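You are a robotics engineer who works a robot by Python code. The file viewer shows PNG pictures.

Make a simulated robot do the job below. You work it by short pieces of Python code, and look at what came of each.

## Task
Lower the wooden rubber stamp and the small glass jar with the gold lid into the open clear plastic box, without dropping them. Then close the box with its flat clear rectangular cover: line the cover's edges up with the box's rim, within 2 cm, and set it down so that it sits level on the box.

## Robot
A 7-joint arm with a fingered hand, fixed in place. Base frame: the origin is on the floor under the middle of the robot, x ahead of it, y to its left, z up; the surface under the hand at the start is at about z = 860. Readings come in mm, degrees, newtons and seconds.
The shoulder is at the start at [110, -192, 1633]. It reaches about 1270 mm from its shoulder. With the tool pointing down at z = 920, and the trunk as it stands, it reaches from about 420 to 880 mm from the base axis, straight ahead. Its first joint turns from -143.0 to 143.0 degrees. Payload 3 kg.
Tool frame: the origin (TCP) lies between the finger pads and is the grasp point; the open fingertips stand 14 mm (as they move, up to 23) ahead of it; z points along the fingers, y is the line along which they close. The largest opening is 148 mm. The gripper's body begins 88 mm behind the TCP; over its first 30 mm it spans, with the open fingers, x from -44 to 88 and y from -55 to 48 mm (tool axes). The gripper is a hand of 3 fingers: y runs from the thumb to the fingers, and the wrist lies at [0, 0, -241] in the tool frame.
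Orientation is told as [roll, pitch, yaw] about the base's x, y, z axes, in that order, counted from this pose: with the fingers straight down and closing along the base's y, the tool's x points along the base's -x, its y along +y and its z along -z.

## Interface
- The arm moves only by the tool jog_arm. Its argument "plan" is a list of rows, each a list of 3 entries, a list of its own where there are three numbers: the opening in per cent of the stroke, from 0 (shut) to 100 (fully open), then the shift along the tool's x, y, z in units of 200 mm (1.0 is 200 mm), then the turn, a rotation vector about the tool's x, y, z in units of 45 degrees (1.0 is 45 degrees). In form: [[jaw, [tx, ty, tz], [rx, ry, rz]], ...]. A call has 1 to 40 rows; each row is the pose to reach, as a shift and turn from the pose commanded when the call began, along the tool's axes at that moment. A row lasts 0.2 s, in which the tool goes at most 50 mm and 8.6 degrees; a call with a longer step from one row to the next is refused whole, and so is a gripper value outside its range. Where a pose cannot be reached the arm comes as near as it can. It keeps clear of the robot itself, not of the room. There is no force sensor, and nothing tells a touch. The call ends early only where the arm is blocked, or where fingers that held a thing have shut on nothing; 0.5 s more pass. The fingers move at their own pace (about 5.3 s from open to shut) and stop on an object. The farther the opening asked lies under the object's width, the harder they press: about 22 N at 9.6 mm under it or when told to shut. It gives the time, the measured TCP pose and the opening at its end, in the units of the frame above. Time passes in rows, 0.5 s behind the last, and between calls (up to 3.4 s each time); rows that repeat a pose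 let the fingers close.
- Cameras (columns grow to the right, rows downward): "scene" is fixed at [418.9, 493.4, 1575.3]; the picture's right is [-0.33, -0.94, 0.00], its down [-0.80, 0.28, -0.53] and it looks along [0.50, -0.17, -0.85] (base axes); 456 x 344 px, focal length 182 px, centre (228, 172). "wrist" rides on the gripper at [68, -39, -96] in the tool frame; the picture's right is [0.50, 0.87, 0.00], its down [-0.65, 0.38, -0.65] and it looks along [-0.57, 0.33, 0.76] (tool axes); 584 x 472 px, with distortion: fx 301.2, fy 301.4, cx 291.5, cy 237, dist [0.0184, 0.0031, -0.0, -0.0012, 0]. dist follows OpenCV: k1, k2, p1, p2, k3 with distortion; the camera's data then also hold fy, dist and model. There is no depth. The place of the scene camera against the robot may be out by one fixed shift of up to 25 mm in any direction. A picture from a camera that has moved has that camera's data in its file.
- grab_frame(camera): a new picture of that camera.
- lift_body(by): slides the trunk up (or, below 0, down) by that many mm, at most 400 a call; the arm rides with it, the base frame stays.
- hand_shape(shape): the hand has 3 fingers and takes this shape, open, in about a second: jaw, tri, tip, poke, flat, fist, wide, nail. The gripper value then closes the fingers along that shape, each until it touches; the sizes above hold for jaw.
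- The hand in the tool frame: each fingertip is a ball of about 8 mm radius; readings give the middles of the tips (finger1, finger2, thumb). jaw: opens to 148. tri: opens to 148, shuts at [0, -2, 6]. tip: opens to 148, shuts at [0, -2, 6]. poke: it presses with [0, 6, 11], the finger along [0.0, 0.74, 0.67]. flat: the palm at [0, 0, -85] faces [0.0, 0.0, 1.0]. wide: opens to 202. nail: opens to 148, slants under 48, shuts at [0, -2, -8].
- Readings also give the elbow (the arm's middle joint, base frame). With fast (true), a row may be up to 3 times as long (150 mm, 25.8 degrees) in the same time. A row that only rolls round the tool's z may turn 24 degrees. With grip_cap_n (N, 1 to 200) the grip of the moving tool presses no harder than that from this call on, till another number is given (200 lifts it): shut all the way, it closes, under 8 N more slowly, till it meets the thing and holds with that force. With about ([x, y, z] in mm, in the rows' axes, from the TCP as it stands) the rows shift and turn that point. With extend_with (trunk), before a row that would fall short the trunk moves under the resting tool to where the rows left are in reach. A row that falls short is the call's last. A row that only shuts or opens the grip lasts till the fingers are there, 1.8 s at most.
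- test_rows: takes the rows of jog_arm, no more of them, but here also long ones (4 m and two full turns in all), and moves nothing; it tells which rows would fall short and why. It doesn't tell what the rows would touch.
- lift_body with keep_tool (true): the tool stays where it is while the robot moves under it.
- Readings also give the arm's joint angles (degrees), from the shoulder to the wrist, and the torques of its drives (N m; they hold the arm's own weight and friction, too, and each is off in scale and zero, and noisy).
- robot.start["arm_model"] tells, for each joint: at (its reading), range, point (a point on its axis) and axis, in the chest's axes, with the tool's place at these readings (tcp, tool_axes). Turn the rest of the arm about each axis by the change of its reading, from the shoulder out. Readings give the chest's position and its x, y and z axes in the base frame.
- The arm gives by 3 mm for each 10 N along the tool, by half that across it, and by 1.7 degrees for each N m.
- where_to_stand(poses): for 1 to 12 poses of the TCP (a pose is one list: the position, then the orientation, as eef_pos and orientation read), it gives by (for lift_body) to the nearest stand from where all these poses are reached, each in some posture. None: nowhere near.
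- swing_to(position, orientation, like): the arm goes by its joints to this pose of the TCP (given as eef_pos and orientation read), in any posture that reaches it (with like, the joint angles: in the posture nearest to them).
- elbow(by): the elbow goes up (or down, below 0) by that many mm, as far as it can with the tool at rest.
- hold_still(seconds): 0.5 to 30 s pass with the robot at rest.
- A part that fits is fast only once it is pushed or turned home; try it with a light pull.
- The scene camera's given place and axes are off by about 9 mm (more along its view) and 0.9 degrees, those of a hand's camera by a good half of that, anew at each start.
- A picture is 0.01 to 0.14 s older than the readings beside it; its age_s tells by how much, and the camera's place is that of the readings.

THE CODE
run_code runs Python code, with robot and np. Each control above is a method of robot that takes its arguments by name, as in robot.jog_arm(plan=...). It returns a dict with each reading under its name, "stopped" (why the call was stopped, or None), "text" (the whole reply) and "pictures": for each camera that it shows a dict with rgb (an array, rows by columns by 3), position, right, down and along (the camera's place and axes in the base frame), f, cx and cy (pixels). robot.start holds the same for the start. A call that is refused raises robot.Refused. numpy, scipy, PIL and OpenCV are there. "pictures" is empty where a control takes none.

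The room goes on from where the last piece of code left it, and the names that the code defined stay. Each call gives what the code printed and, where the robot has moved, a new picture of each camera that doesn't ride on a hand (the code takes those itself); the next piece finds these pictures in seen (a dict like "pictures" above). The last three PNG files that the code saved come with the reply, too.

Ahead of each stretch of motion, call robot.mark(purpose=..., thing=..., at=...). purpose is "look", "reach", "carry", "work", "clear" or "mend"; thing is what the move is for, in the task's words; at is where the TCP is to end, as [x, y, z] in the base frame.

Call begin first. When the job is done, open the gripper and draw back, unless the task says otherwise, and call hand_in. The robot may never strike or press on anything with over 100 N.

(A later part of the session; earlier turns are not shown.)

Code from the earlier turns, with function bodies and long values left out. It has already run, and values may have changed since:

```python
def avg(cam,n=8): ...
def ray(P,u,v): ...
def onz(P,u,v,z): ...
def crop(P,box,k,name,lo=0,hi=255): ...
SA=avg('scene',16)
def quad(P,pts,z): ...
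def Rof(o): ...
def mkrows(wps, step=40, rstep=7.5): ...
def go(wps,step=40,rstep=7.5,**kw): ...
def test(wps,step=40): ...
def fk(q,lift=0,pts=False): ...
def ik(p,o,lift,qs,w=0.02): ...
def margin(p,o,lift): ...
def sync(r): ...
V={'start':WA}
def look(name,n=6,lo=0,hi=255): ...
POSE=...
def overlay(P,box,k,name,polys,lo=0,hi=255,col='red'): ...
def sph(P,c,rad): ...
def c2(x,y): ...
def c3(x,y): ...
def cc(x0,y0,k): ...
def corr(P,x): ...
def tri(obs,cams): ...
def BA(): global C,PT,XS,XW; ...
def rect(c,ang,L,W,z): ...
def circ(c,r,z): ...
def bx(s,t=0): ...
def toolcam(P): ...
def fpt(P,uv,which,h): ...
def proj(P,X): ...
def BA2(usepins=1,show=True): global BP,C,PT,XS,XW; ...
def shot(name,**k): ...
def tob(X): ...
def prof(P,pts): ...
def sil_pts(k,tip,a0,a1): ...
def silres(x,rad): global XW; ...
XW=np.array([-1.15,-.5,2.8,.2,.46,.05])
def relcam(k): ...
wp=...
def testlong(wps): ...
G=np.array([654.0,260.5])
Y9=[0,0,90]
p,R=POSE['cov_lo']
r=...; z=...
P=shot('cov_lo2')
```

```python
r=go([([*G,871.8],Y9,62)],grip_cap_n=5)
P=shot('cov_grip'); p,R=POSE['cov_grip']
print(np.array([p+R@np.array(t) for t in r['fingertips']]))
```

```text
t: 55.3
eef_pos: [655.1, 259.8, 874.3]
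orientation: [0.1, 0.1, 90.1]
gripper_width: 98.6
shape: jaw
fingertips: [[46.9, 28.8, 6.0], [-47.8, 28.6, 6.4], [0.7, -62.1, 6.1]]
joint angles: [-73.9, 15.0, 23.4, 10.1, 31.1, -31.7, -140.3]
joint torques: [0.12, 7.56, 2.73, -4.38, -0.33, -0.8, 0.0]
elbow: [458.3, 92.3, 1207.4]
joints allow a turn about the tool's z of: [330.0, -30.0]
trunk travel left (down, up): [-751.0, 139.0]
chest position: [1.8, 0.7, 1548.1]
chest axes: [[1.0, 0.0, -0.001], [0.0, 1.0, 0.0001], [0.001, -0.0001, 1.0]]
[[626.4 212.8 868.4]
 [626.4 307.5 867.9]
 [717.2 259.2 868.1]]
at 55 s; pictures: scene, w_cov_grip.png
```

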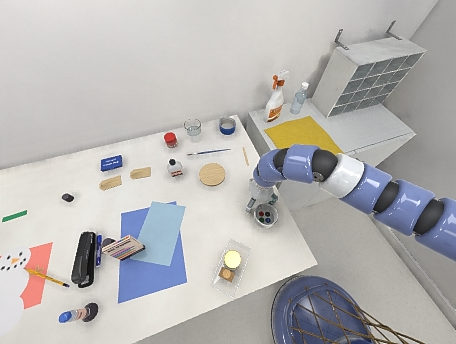

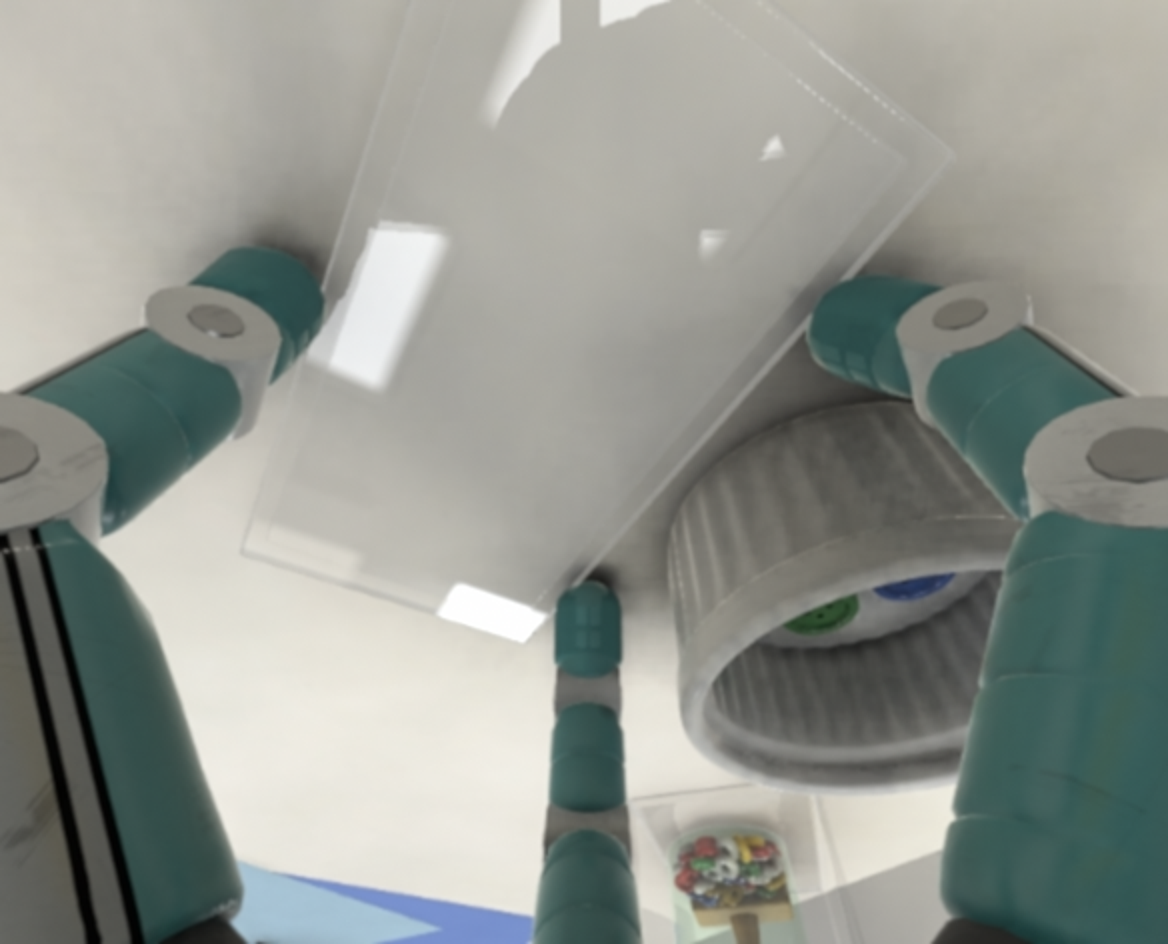

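```python
robot.mark(purpose='carry',thing='flat clear rectangular cover',at=[*bx(-1,17.5).tolist(),953])
r=go([([*G,876],Y9,62,3),([*G,888],Y9,62,6)])
P=shot('cov_lift'); p,R=POSE['cov_lift']
print(np.array([p+R@np.array(t) for t in r['fingertips']]))
```

```text
!!! off target [654.  260.5 888. ]
t: 56.5
eef_pos: [653.5, 262.0, 888.0]
orientation: [-0.1, 0.3, 90.2]
gripper_width: 90.0
shape: jaw
fingertips: [[45.2, 26.9, 6.6], [-45.1, 26.2, 6.8], [0.3, -54.1, 5.8]]
joint angles: [-73.6, 14.6, 23.8, 11.2, 32.3, -32.7, -138.7]
joint torques: [0.44, 18.32, 5.79, 3.49, 0.02, 0.17, 0.02]
elbow: [453.1, 89.7, 1208.1]
joints allow a turn about the tool's z of: [320.0, -30.0]
trunk travel left (down, up): [-751.0, 139.0]
chest position: [1.5, -0.2, 1547.6]
chest axes: [[1.0, 0.0, -0.0014], [0.0, 1.0, 0.0], [0.0014, 0.0, 1.0]]
stopped in row 4: the held thing left the tool; the commanded pose is now the measured one
[[626.8 216.7 881.6]
 [627.2 307.  880.9]
 [707.6 261.9 882.3]]
at 56 s; pictures: scene, w_cov_lift.png
```

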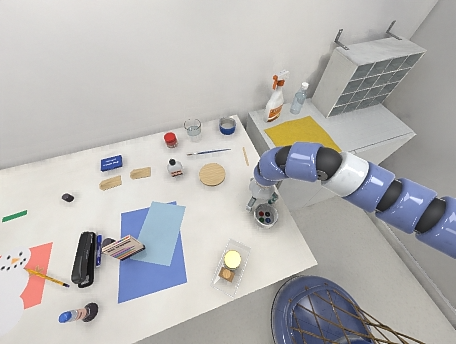

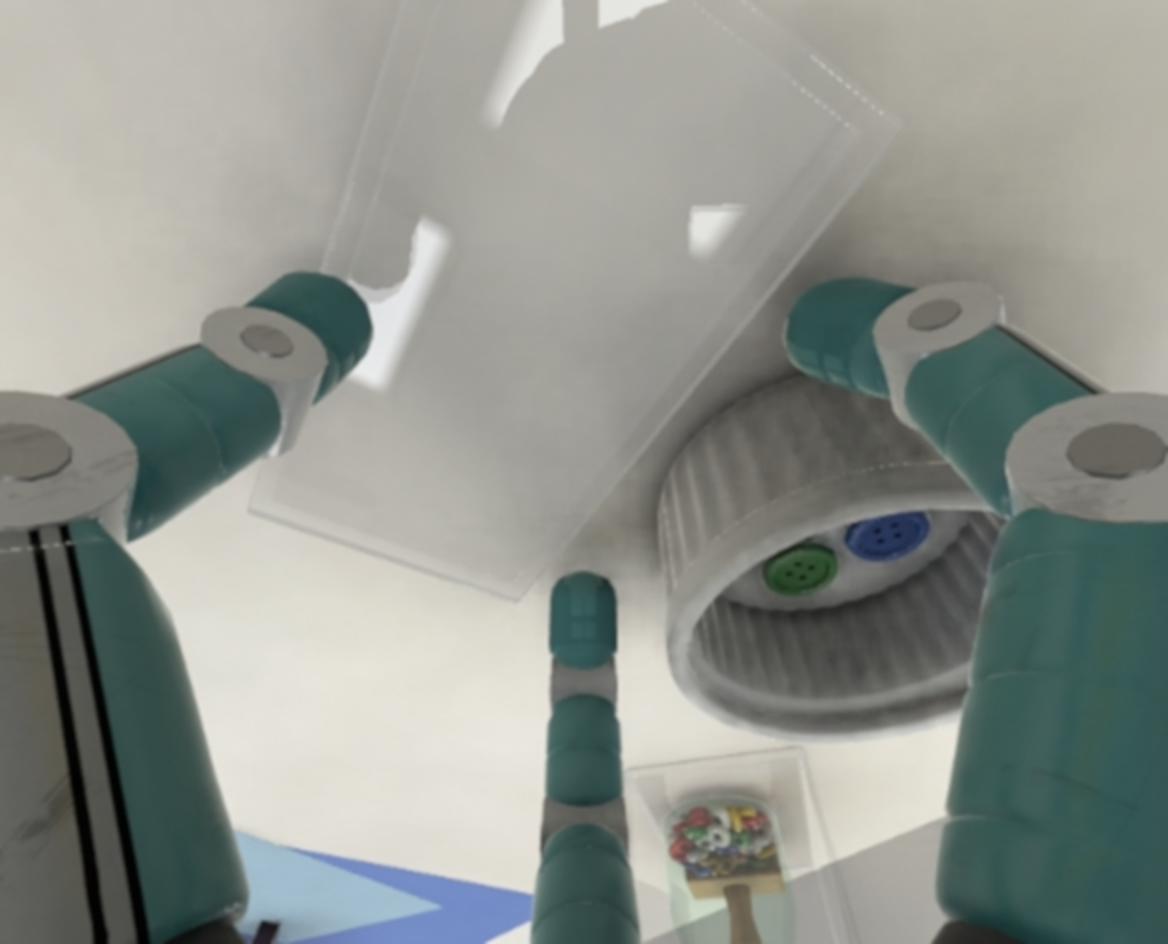

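```python
for Pq in (C['cov_lift'],relcam('cov_lift')):
    Q=np.array([onz(Pq,*c2(*q),864.3) for q in ((903,121),(517,602),(248,511),(401,2))]); print(Q)
Q=np.mean([[onz(Pq,*c2(*q),864.3) for q in ((903,121),(517,602),(248,511),(401,2))] for Pq in (C['cov_lift'],relcam('cov_lift'))],0)
cen=(Q[0]+Q[2])/2; ang=np.degrees(np.arctan2(*(Q[1]-Q[0])[1::-1])); print(cen,ang)
G=cen[:2]+[-15.4,0]; Y9=[0,0,float(ang)]
if np.linalg.norm(G-[656,260])<4 and abs(ang-90)<2.5:
    robot.mark(purpose='mend',thing='flat clear rectangular cover',at=[*G.tolist(),871])
    r=go([([*G,884],Y9,80.5),([*G,882],Y9,80.5,1),([*G,876],Y9,80.5,2),([*G,869.5],Y9,80.5,1.7)],grip_cap_n=200)
    P=shot('cov_lo3'); p,R=POSE['cov_lo3']
    print(np.array([p+R@np.array(t) for t in r['fingertips']]))
```

```text
[[633.2 184.3 864.3]
 [632.1 335.9 864.3]
 [711.9 336.5 864.3]
 [712.7 212.5 864.3]]
[[634.9 186.2 864.3]
 [633.8 336.6 864.3]
 [712.9 337.2 864.3]
 [713.8 214.2 864.3]]
[673.2 261.1 864.3] 90.43963934335353
t: 58.9
eef_pos: [657.8, 259.9, 873.0]
orientation: [0.5, 0.1, 90.4]
gripper_width: 115.7
shape: jaw
fingertips: [[59.0, 33.3, 6.2], [-58.2, 33.3, 6.0], [-0.4, -66.9, 5.9]]
joint angles: [-72.7, 15.3, 22.8, 9.9, 30.1, -31.6, -141.2]
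joint torques: [-0.39, -2.11, -3.11, -10.24, 0.16, -2.0, 0.0]
elbow: [458.2, 98.3, 1206.9]
joints allow a turn about the tool's z of: [320.0, -30.0]
trunk travel left (down, up): [-751.0, 139.0]
chest position: [0.7, -0.4, 1548.2]
chest axes: [[1.0, 0.0, -0.0009], [0.0, 1.0, 0.0003], [0.0009, -0.0003, 1.0]]
[[624.9 200.7 867.2]
 [624.  317.9 867.2]
 [724.6 260.8 866.5]]
at 59 s; pictures: scene, w_cov_lo3.png
```

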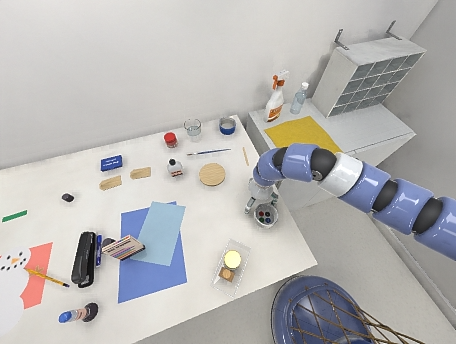

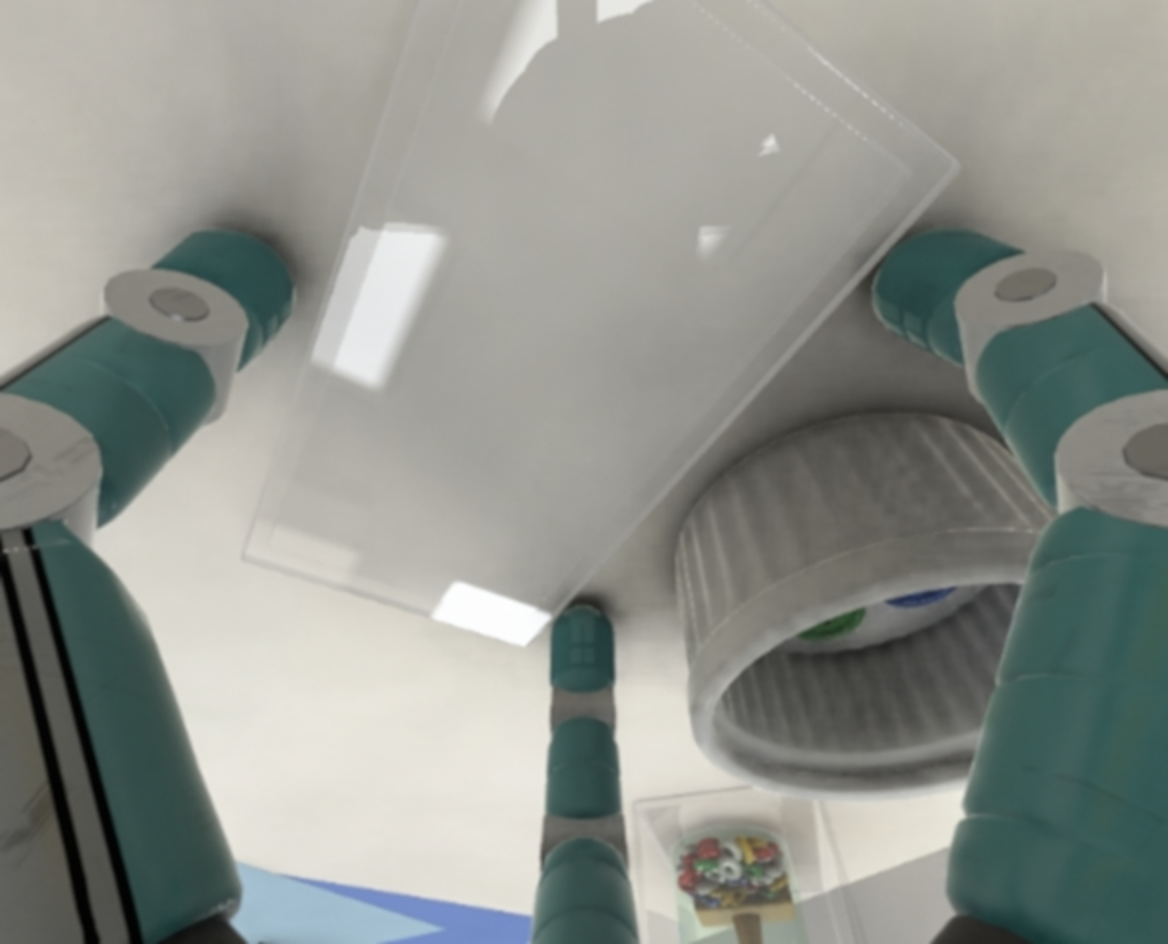

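```python
r=go([([*G,869.5],Y9,70)])
P=shot('cov_g2'); p,R=POSE['cov_g2']
print(np.array([p+R@np.array(t) for t in r['fingertips']]))
```

```text
t: 60.4
eef_pos: [657.8, 260.9, 873.7]
orientation: [0.1, -0.1, 90.4]
gripper_width: 91.0
shape: jaw
fingertips: [[41.1, 28.3, 4.7], [-41.5, 28.7, 5.4], [-0.1, -61.1, 5.6]]
joint angles: [-72.8, 15.2, 22.9, 10.1, 30.3, -31.7, -140.8]
joint torques: [0.95, -1.46, -0.26, -11.2, -0.55, -0.62, -0.03]
elbow: [460.4, 98.0, 1208.0]
joints allow a turn about the tool's z of: [320.0, -30.0]
trunk travel left (down, up): [-751.0, 139.0]
chest position: [-0.6, -0.9, 1548.5]
chest axes: [[1.0, 0.0, -0.0005], [0.0, 1.0, 0.0003], [0.0005, -0.0003, 1.0]]
[[629.8 219.6 869. ]
 [628.8 302.2 868.4]
 [718.9 261.4 868. ]]
at 60 s; pictures: scene, w_cov_g2.png
```

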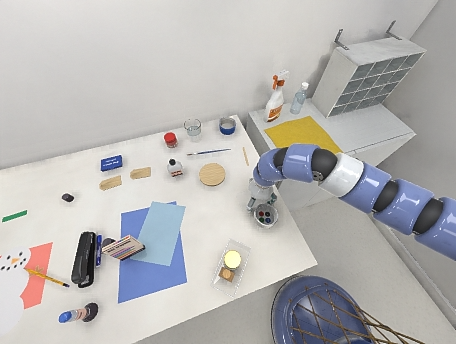

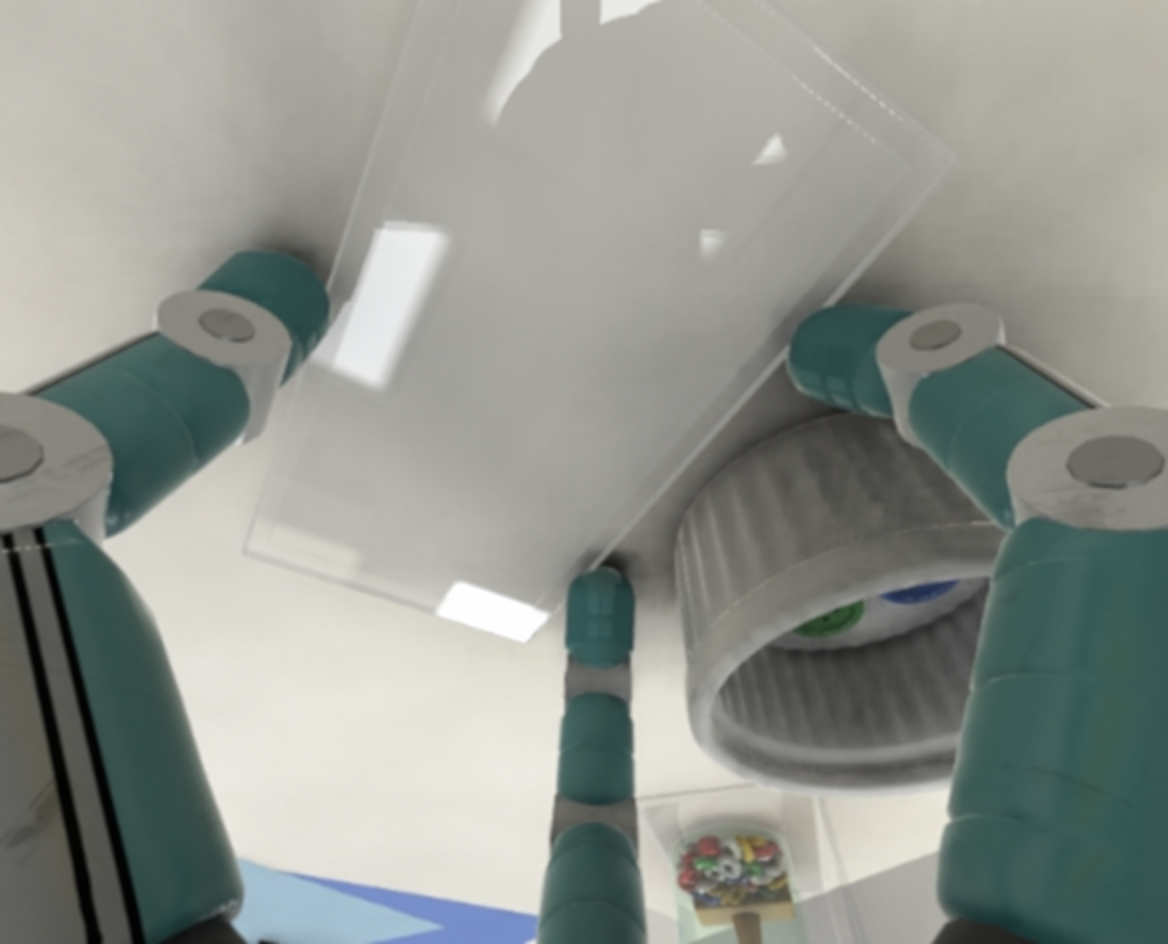

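```python
G2=G+[30,0]
robot.mark(purpose='mend',thing='flat clear rectangular cover',at=[*G2.tolist(),872])
r=go([([*G,872],Y9,70,1.3),([*G2,872],Y9,70,6)],grip_cap_n=4.5)
P=shot('cov_drag'); p,R=POSE['cov_drag']
print(np.array([p+R@np.array(t) for t in r['fingertips']]))
```

```text
t: 62.4
eef_pos: [683.4, 261.2, 874.3]
orientation: [0.6, 0.0, 90.3]
gripper_width: 102.5
shape: jaw
fingertips: [[50.6, 32.7, 5.8], [-49.6, 32.7, 5.1], [-0.1, -61.1, 5.6]]
joint angles: [-70.2, 18.4, 20.9, 6.3, 22.5, -29.5, -147.3]
joint torques: [2.18, 8.67, 3.81, -1.4, -0.72, 1.41, -0.06]
elbow: [475.1, 121.8, 1234.5]
joints allow a turn about the tool's z of: [320.0, -30.0]
trunk travel left (down, up): [-751.0, 139.0]
chest position: [0.8, 0.6, 1548.4]
chest axes: [[1.0, 0.0, -0.0009], [0.0, 1.0, 0.0], [0.0009, 0.0, 1.0]]
[[650.9 210.4 868.8]
 [650.4 310.6 869.5]
 [744.4 261.6 868.1]]
at 62 s; pictures: scene, w_cov_drag.png
```

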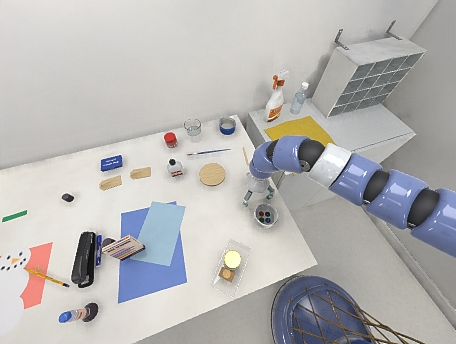

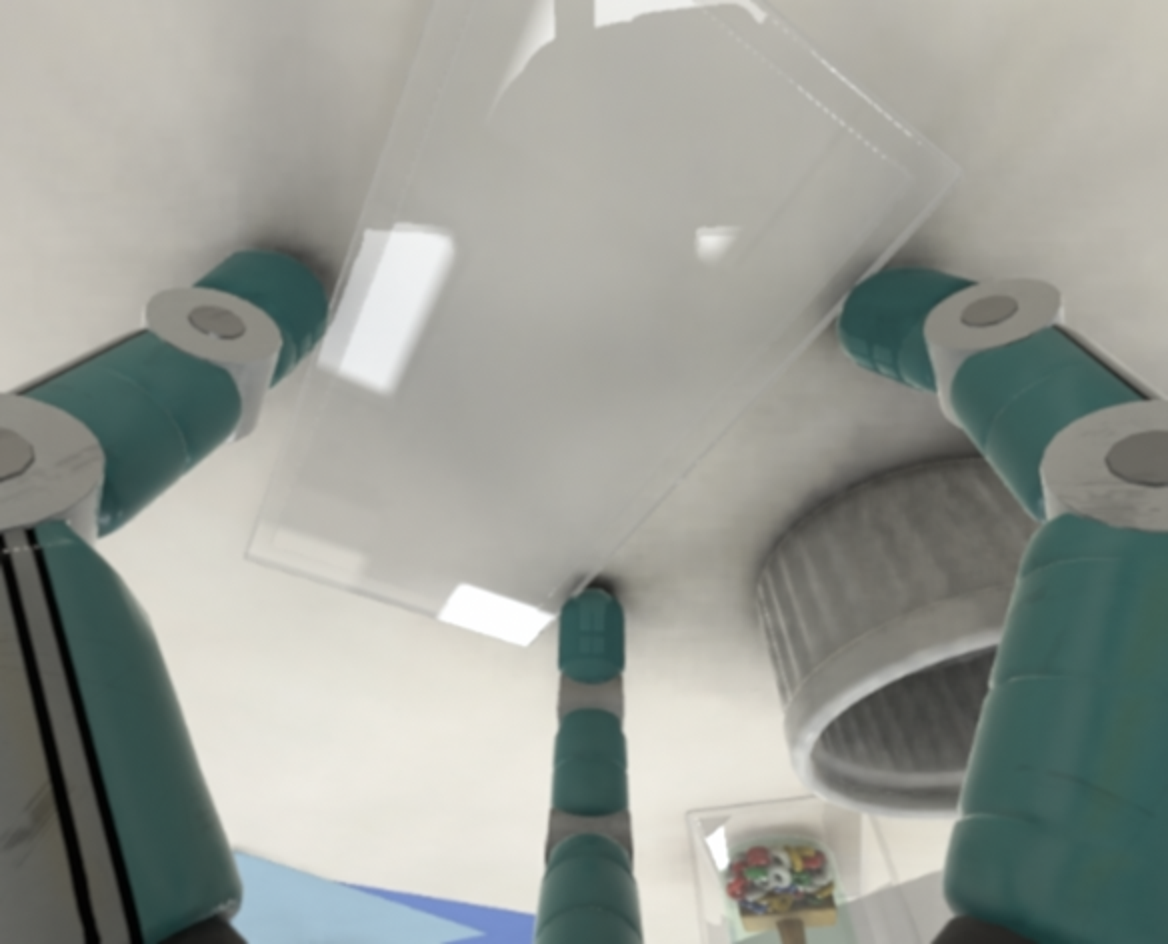

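```python
def force(q,dt):
    q=np.array(q,float); Jm=np.array([(fk(q+np.eye(7)[i]*.01)[0]-fk(q)[0])/np.radians(.01)/1000 for i in range(6)])
    w=1/np.array([.6,1.5,1.2,1,.08,.15]); F=np.linalg.lstsq(-Jm*w[:,None],np.array(dt)*w,rcond=None)[0]; return F,-Jm@F-np.array(dt)
b=np.array([0,18.3,5.5,4,0,0])
print(force([-72.7,15.3,22.8,9.9,30.1,-31.6,-141],np.array([-.39,-2.11,-3.11,-10.24,.16,-2.0])-b))
print(force([-73.9,15,23.4,10.1,31.1,-31.7,-140],np.array([.12,7.56,2.73,-4.38,-.33,-.8])-b))
print(force([-70.2,18.4,20.9,6.3,22.5,-29.5,-147],np.array([2.18,8.67,3.81,-1.4,-.72,1.41])-[0,19.8,3.5,4.5,0,0]))
pts=((963,173),(527,646),(244,557),(429,2))
for Pq in (C['cov_drag'],relcam('cov_drag')):
    Q=np.array([onz(Pq,*c2(*q),864.3) for q in pts]); print(Q)
Q=np.mean([[onz(Pq,*c2(*q),864.3) for q in pts] for Pq in (C['cov_drag'],relcam('cov_drag'))],0)
cen=(Q[0]+Q[2])/2; ang=np.degrees(np.arctan2(*(Q[1]-Q[0])[1::-1])); print(cen,ang)
crop(V['cov_drag'],(265,280,330,345),14,'a.png',20,200)
crop(V['cov_hi'],(260,295,325,360),14,'b.png',20,220)
```

```text
(array([ 2.5,  1.3, 12.3]), array([-0.1, -1.2,  1. ,  0.5,  0. ,  0. ]))
(array([0.3, 1.4, 6.6]), array([ 0.4, -1.3,  0.1,  0.9,  0. , -0. ]))
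(array([-2.7,  0.7,  8. ]), array([-0.5, -0.7, -0.3,  0.7, -0. , -0. ]))
[[658.5 186.3 864.3]
 [659.2 336.8 864.3]
 [738.8 336.1 864.3]
 [738.8 208.9 864.3]]
[[657.7 186.8 864.3]
 [658.1 337.6 864.3]
 [737.9 336.8 864.3]
 [737.9 209.4 864.3]]
[698.2 261.5 864.3] 89.79010626777186
at 62 s; pictures: a.png, b.png
```

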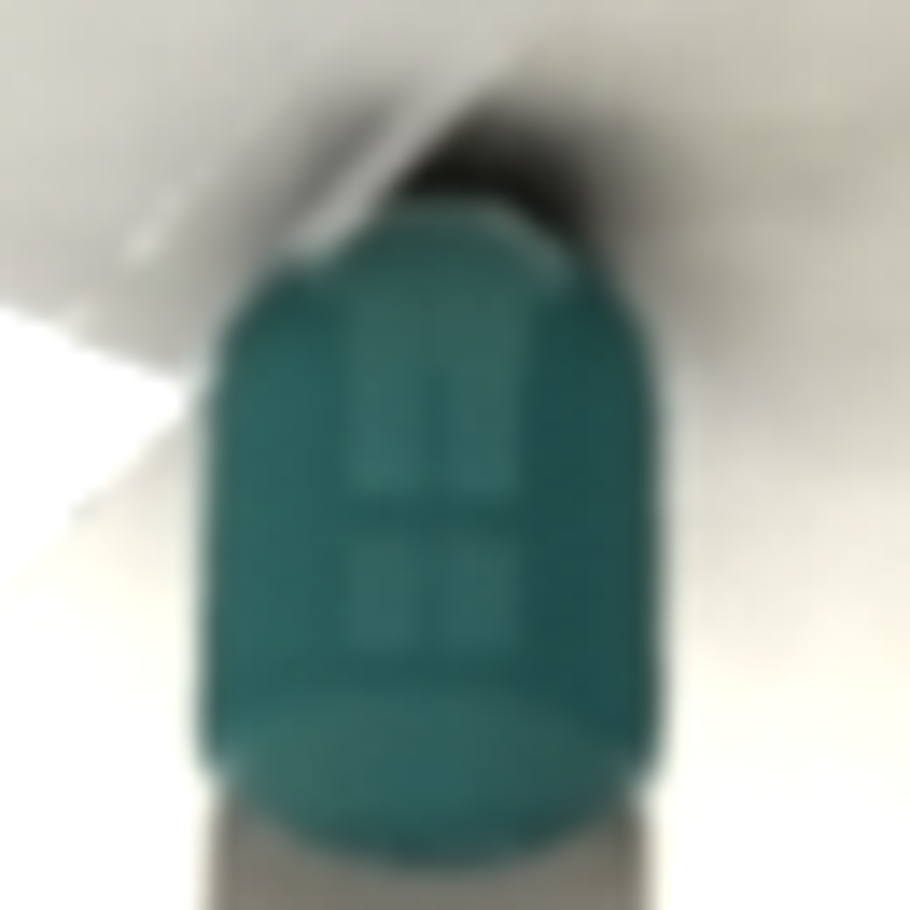

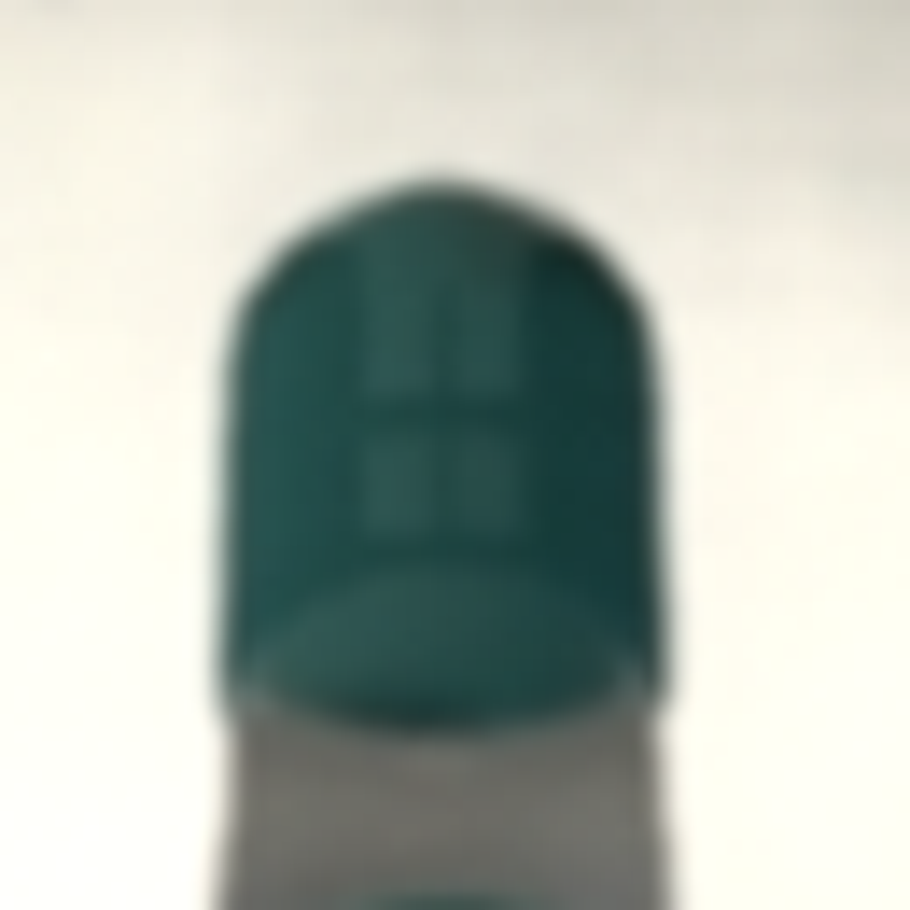

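```python
Y6=[0,0,60]; G=np.array([698.2,293.8])
robot.mark(purpose='mend',thing='flat clear rectangular cover',at=[*G.tolist(),872])
r=go([([684,261.2,874],Y9,78),([684,261.2,885],Y9,78,6),([696,276,886],[0,0,75],75.5),([*G,882],Y6,72.5)])
P=shot('cov_e_hi'); p,R=POSE['cov_e_hi']
print(np.array([p+R@np.array(t) for t in r['fingertips']]))
overlay(P,(0,0,584,400),2,'a.png',[rect(cen,ang,150.3,79.6,864.3)]+[circ(p+R@np.array(t),8,866) for t in r['fingertips']],100,230)
```

```text
t: 64.7
eef_pos: [700.4, 291.6, 881.8]
orientation: [0.2, 0.4, 60.0]
gripper_width: 106.9
shape: jaw
fingertips: [[53.6, 31.5, 6.4], [-53.8, 30.8, 5.8], [0.7, -61.9, 5.9]]
joint angles: [-64.6, 23.6, 16.2, 0.4, 10.4, -25.2, -118.9]
joint torques: [0.42, 22.5, -0.26, 5.69, -0.05, 0.02, 0.03]
elbow: [496.0, 170.0, 1286.2]
joints allow a turn about the tool's z of: [290.0, -60.0]
trunk travel left (down, up): [-751.0, 139.0]
chest position: [4.3, 0.1, 1547.6]
chest axes: [[1.0, 0.0001, -0.0017], [-0.0001, 1.0, -0.0003], [0.0017, 0.0003, 1.0]]
[[646.3 260.9 875.9]
 [700.6 353.6 875.7]
 [753.6 260.  875.7]]
at 65 s; pictures: scene, w_cov_e_hi.png, a.png
```

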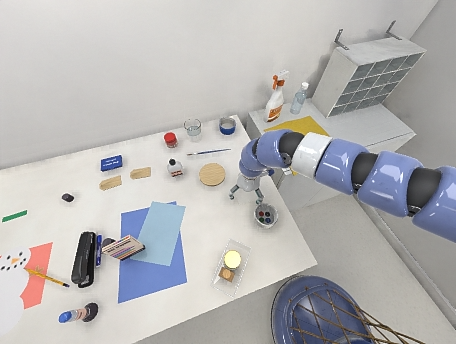

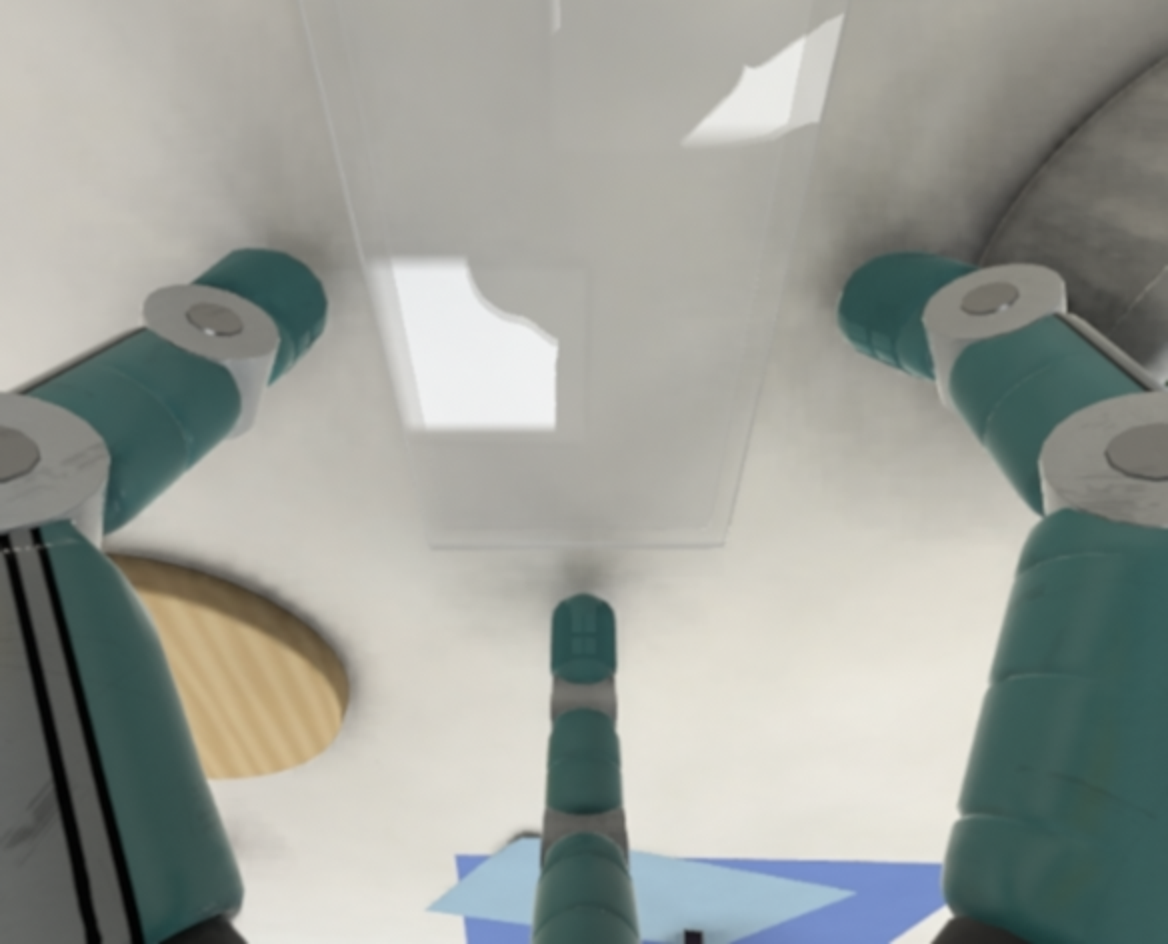

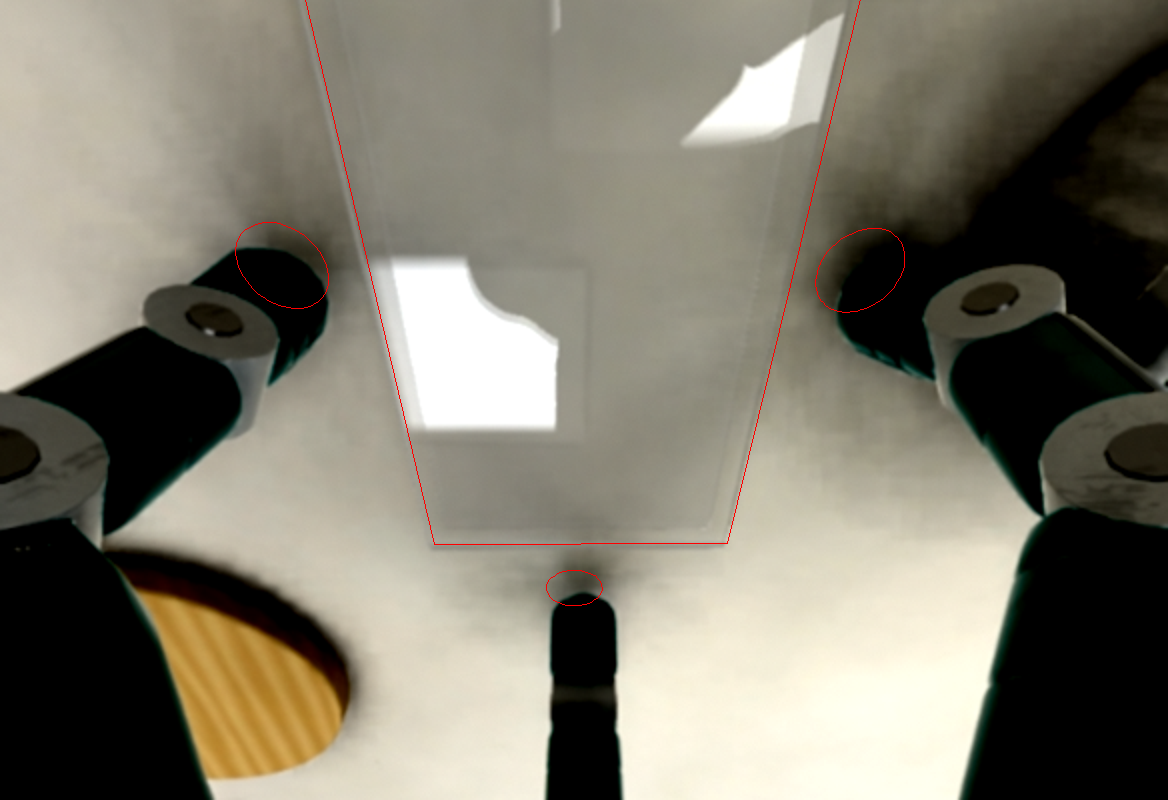

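```python
G=np.array([698.9,294.3])
r=go([([*G,871.3],Y6,72.5,2.8),([*G,871.3],Y6,59)],grip_cap_n=4.5)
P=shot('cov_e'); p,R=POSE['cov_e']
print(np.array([p+R@np.array(t) for t in r['fingertips']]))
Pq=relcam('cov_e')
```

```text
t: 67.8
eef_pos: [700.0, 294.4, 874.7]
orientation: [0.1, 0.0, 60.1]
gripper_width: 87.3
shape: jaw
fingertips: [[44.6, 26.2, 5.3], [-41.7, 24.3, 5.6], [-0.4, -52.7, 5.5]]
joint angles: [-62.1, 23.3, 14.5, 0.7, 10.0, -25.1, -118.0]
joint torques: [-0.74, 11.17, -2.64, -4.44, 0.0, -0.3, 0.03]
elbow: [496.3, 168.7, 1274.0]
joints allow a turn about the tool's z of: [290.0, -60.0]
trunk travel left (down, up): [-751.0, 139.0]
chest position: [1.2, -1.0, 1547.8]
chest axes: [[1.0, -0.0001, -0.0013], [0.0001, 1.0, 0.0], [0.0013, 0.0, 1.0]]
[[655.  268.8 869.4]
 [699.7 342.7 869.1]
 [745.9 268.5 869.1]]
at 68 s; pictures: scene, w_cov_e.png
```

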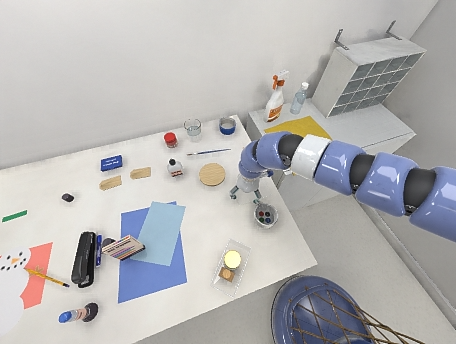

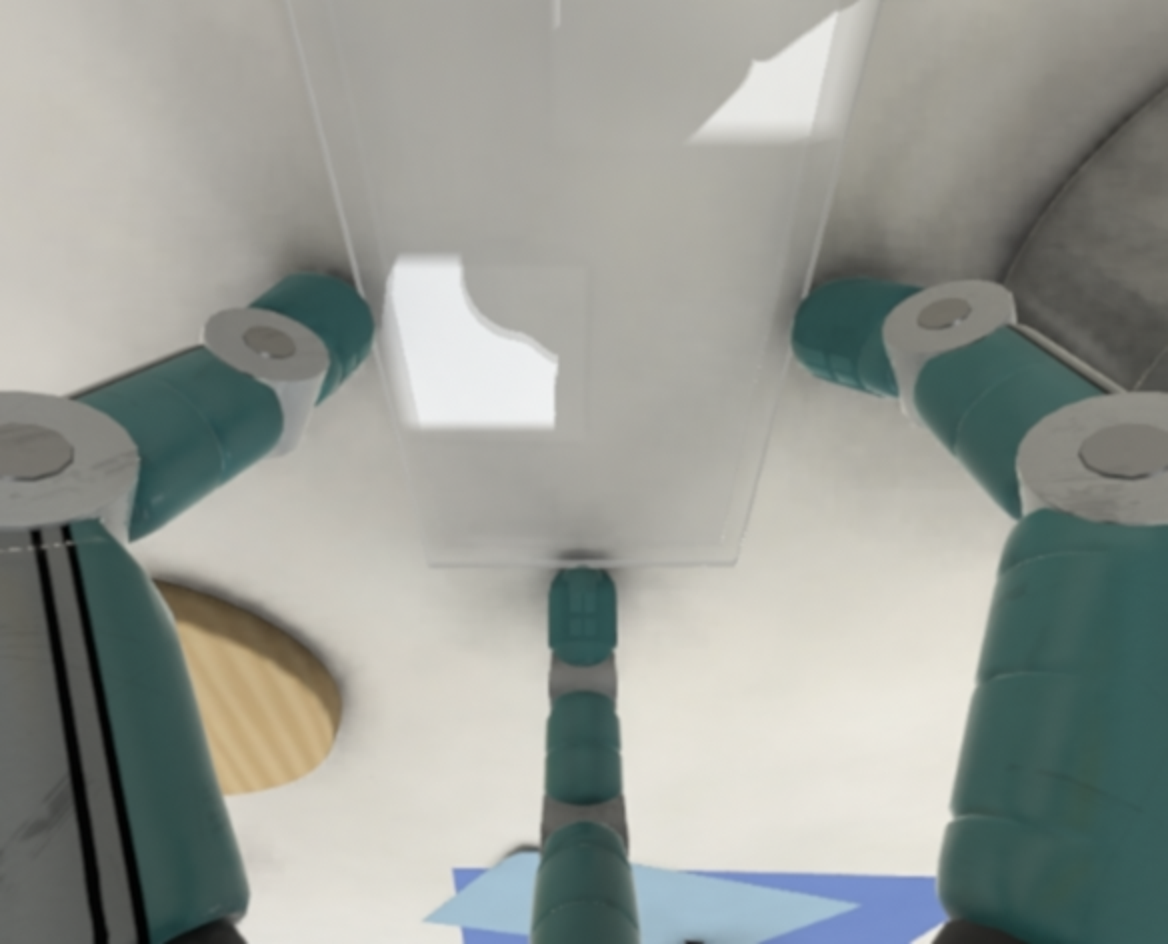

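```python
T=toolcam(V['cov_e'])
for zt in (8,9,10,11):
    A=np.array([onz(T,*c2(*q),zt) for q in ((426,567),(738,566),(285,2),(880,2))]); print(zt,np.linalg.norm(A[0]-A[1]),np.linalg.norm(A[2]-A[3]))
robot.mark(purpose='carry',thing='flat clear rectangular cover',at=[*bx(33,0).tolist(),954])
r=go([([*G,881],Y6,59,2.5)])
P=shot('cov_e_lift'); p,R=POSE['cov_e_lift']
print(np.array([p+R@np.array(t) for t in r['fingertips']]))
```

```text
8 79.47938930071086 78.17539837899506
9 80.26202346903077 78.94519213850592
10 81.04465763735064 79.71498589801678
11 81.82729180567055 80.48477965752764
t: 69.3
eef_pos: [697.6, 294.3, 881.0]
orientation: [-0.3, 0.0, 60.0]
gripper_width: 85.1
shape: jaw
fingertips: [[43.1, 25.8, 7.4], [-44.4, 24.8, 6.5], [-0.3, -49.9, 6.6]]
joint angles: [-65.1, 23.4, 16.4, 0.6, 10.8, -25.2, -118.8]
joint torques: [-0.85, 22.03, 1.3, 4.65, -0.04, 0.1, 0.02]
elbow: [493.0, 172.2, 1279.5]
joints allow a turn about the tool's z of: [290.0, -60.0]
trunk travel left (down, up): [-751.0, 139.0]
chest position: [1.7, -0.7, 1547.8]
chest axes: [[1.0, 0.0, -0.0016], [0.0, 1.0, -0.0003], [0.0016, 0.0003, 1.0]]
[[653.7 269.9 873.5]
 [698.4 345.1 874.4]
 [741.  269.6 874.7]]
at 69 s; pictures: scene, w_cov_e_lift.png
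```

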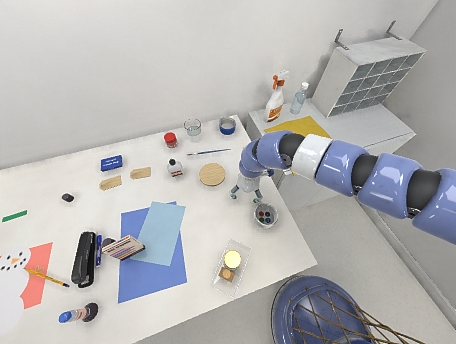

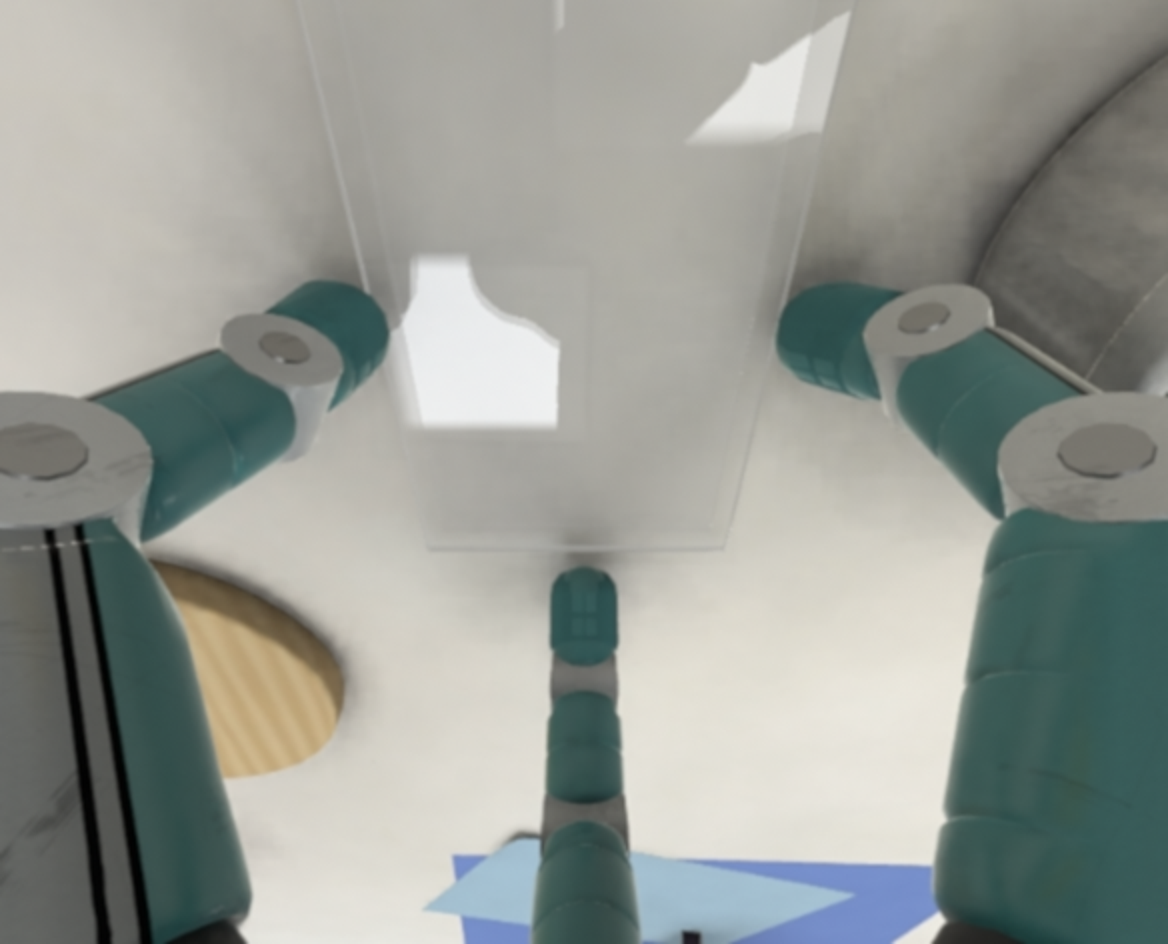

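```python
for k in V:
    if k!='scene' and k not in ('start','mid','st_hi','st_mid','st_grip','st_over'): C[k]=corr(V[k],XW)
X=tri({'start':c2(409,402),'scene':c3(745,338)},C); print('cab back-left',X)
Xc=tri({'start':c2(455,238),'scene':c3(792,390)},C); print('cloth corner',Xc)
for z in (X[2],Xc[2]): print('front-left',onz(C['scene'],*c3(850,517),z),'front-right',onz(C['scene'],*c3(1248,402),z),'cloth front',onz(C['scene'],*c3(881,525),z),onz(C['scene'],*c3(1035,466),z))
print('tri front-left?',tri({'jar_over':c2(354,808),'start':c2(455,238)},C))
for k,qs in (('mid',((177,10),(173,190),(162,500))),('st_hi',((150,20),(160,250),(172,570))),('start',((728,5),(620,190))),('st_mid',((60,3),(186,400),(300,800)))):
    print(k,[onz(C[k],*c2(*q),860).round(1).tolist() for q in qs])
crop(SA,(235,100,345,230),9,'a.png')
crop(V['mid'],(0,0,160,200),5,'b.png')
```

```text
cab back-left [1182.2   80.3  853.9]
cloth corner [1016.4   59.7  867. ]
front-left [750.   80.6 853.9] front-right [ 735.5 -730.4  853.9] cloth front [721.4  41.6 853.9] [ 739.5 -262.3  853.9]
front-left [744.1  87.8 867. ] front-right [ 729.9 -708.7  867. ] cloth front [716.   49.5 867. ] [ 733.8 -249.   867. ]
tri front-left? [1018.    59.7  863.8]
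mid [[611.9, 151.3, 860.0], [683.6, 151.2, 860.0], [896.9, 150.9, 860.0]]
st_hi [[414.1, 151.5, 860.0], [492.7, 150.9, 860.0], [700.6, 151.1, 860.0]]
start [[809.6, 149.9, 860.0], [929.0, 149.1, 860.0]]
st_mid [[368.6, 152.2, 860.0], [488.5, 152.5, 860.0], [864.4, 150.2, 860.0]]
at 69 s; pictures: a.png, b.png
```

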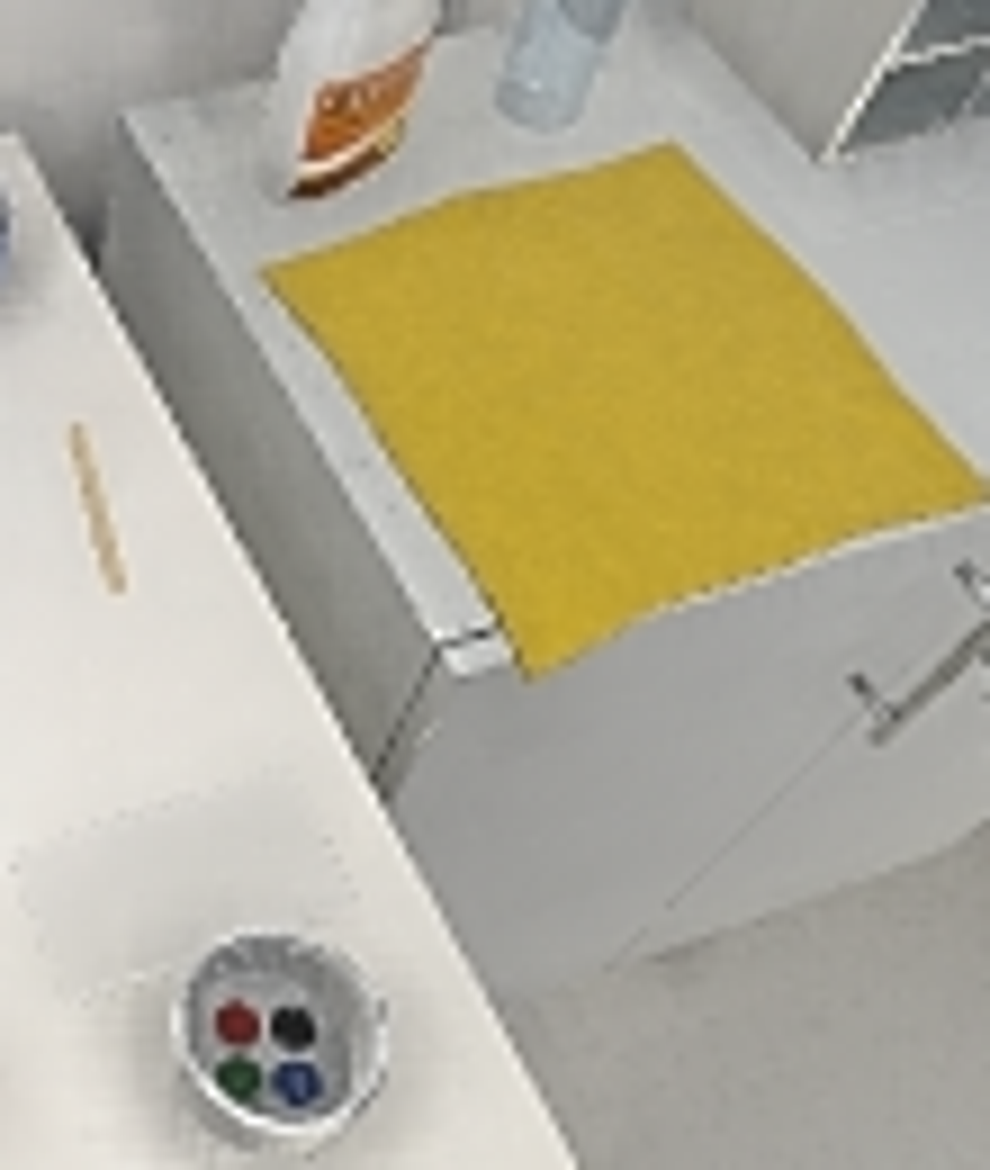

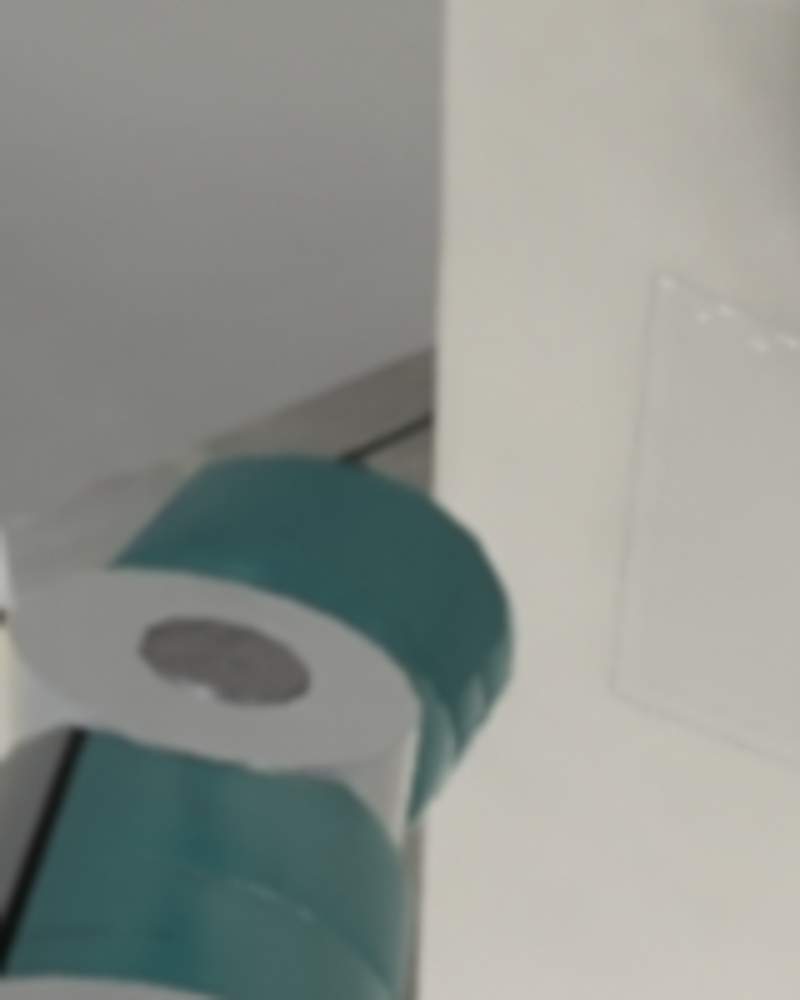

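```python
Pq=C['cov_e_lift']; Q=np.array([onz(Pq,*c2(*q),864.0) for q in ((427,550),(726,550))]); print(Q,Q.mean(0))
Pq=relcam('cov_e_lift'); Q2=np.array([onz(Pq,*c2(*q),864.0) for q in ((427,550),(726,550))]); print(Q2.mean(0)-POSE['cov_e_lift'][0])
G=np.array([699.8,294.3])
robot.mark(purpose='mend',thing='flat clear rectangular cover',at=[680,194,874])
wp=[([*G,879],Y6,66),([*G,874.2],Y6,66,2.5),([699.8,289,874.2],Y6,61.5),([699,240,874.2],Y6,61.5,9),([682,200,874.2],Y6,61.5,8),([680,194,874.2],Y6,61.5,3.5)]
t=robot.test_rows(plan=mkrows(wp+[([680,194,886],Y6,70),([680,114,886],[0,0,0],70),([680,114,868],[0,0,0],70),([680,114,960],[0,0,0],70)])[0])['text']; print(t)
if t.startswith('every'):
    r=go(wp)
    P=shot('cov_push'); p,R=POSE['cov_push']
    print(np.array([p+R@np.array(t) for t in r['fingertips']]))
```

```text
[[738.3 338.6 864. ]
 [657.  338.8 864. ]] [697.7 338.7 864. ]
[  1.9  43.7 -17. ]
every row is in reach
fingertips at the last pose, as now bent (base frame): [[637.0, 137.0, 954.0], [724.0, 138.0, 954.0], [680.0, 61.0, 954.0]]
t: 73.5
eef_pos: [678.4, 194.6, 874.9]
orientation: [-0.2, -0.1, 60.0]
gripper_width: 89.8
shape: jaw
fingertips: [[45.9, 28.1, 4.5], [-46.3, 27.6, 6.2], [0.1, -52.9, 6.2]]
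joint angles: [-80.9, 26.8, 30.5, -6.5, 9.8, -19.8, -134.8]
joint torques: [0.43, 12.81, -0.27, 0.59, -0.15, -0.81, 0.02]
elbow: [481.7, 142.1, 1326.9]
joints allow a turn about the tool's z of: [300.0, -50.0]
trunk travel left (down, up): [-751.0, 139.0]
chest position: [1.5, -0.8, 1548.0]
chest axes: [[1.0, 0.0, -0.0015], [0.0, 1.0, -0.0002], [0.0015, 0.0002, 1.0]]
[[631.1 168.9 870.2]
 [677.7 248.5 868.7]
 [724.2 168.1 868.9]]
at 74 s; pictures: scene, w_cov_push.png
```

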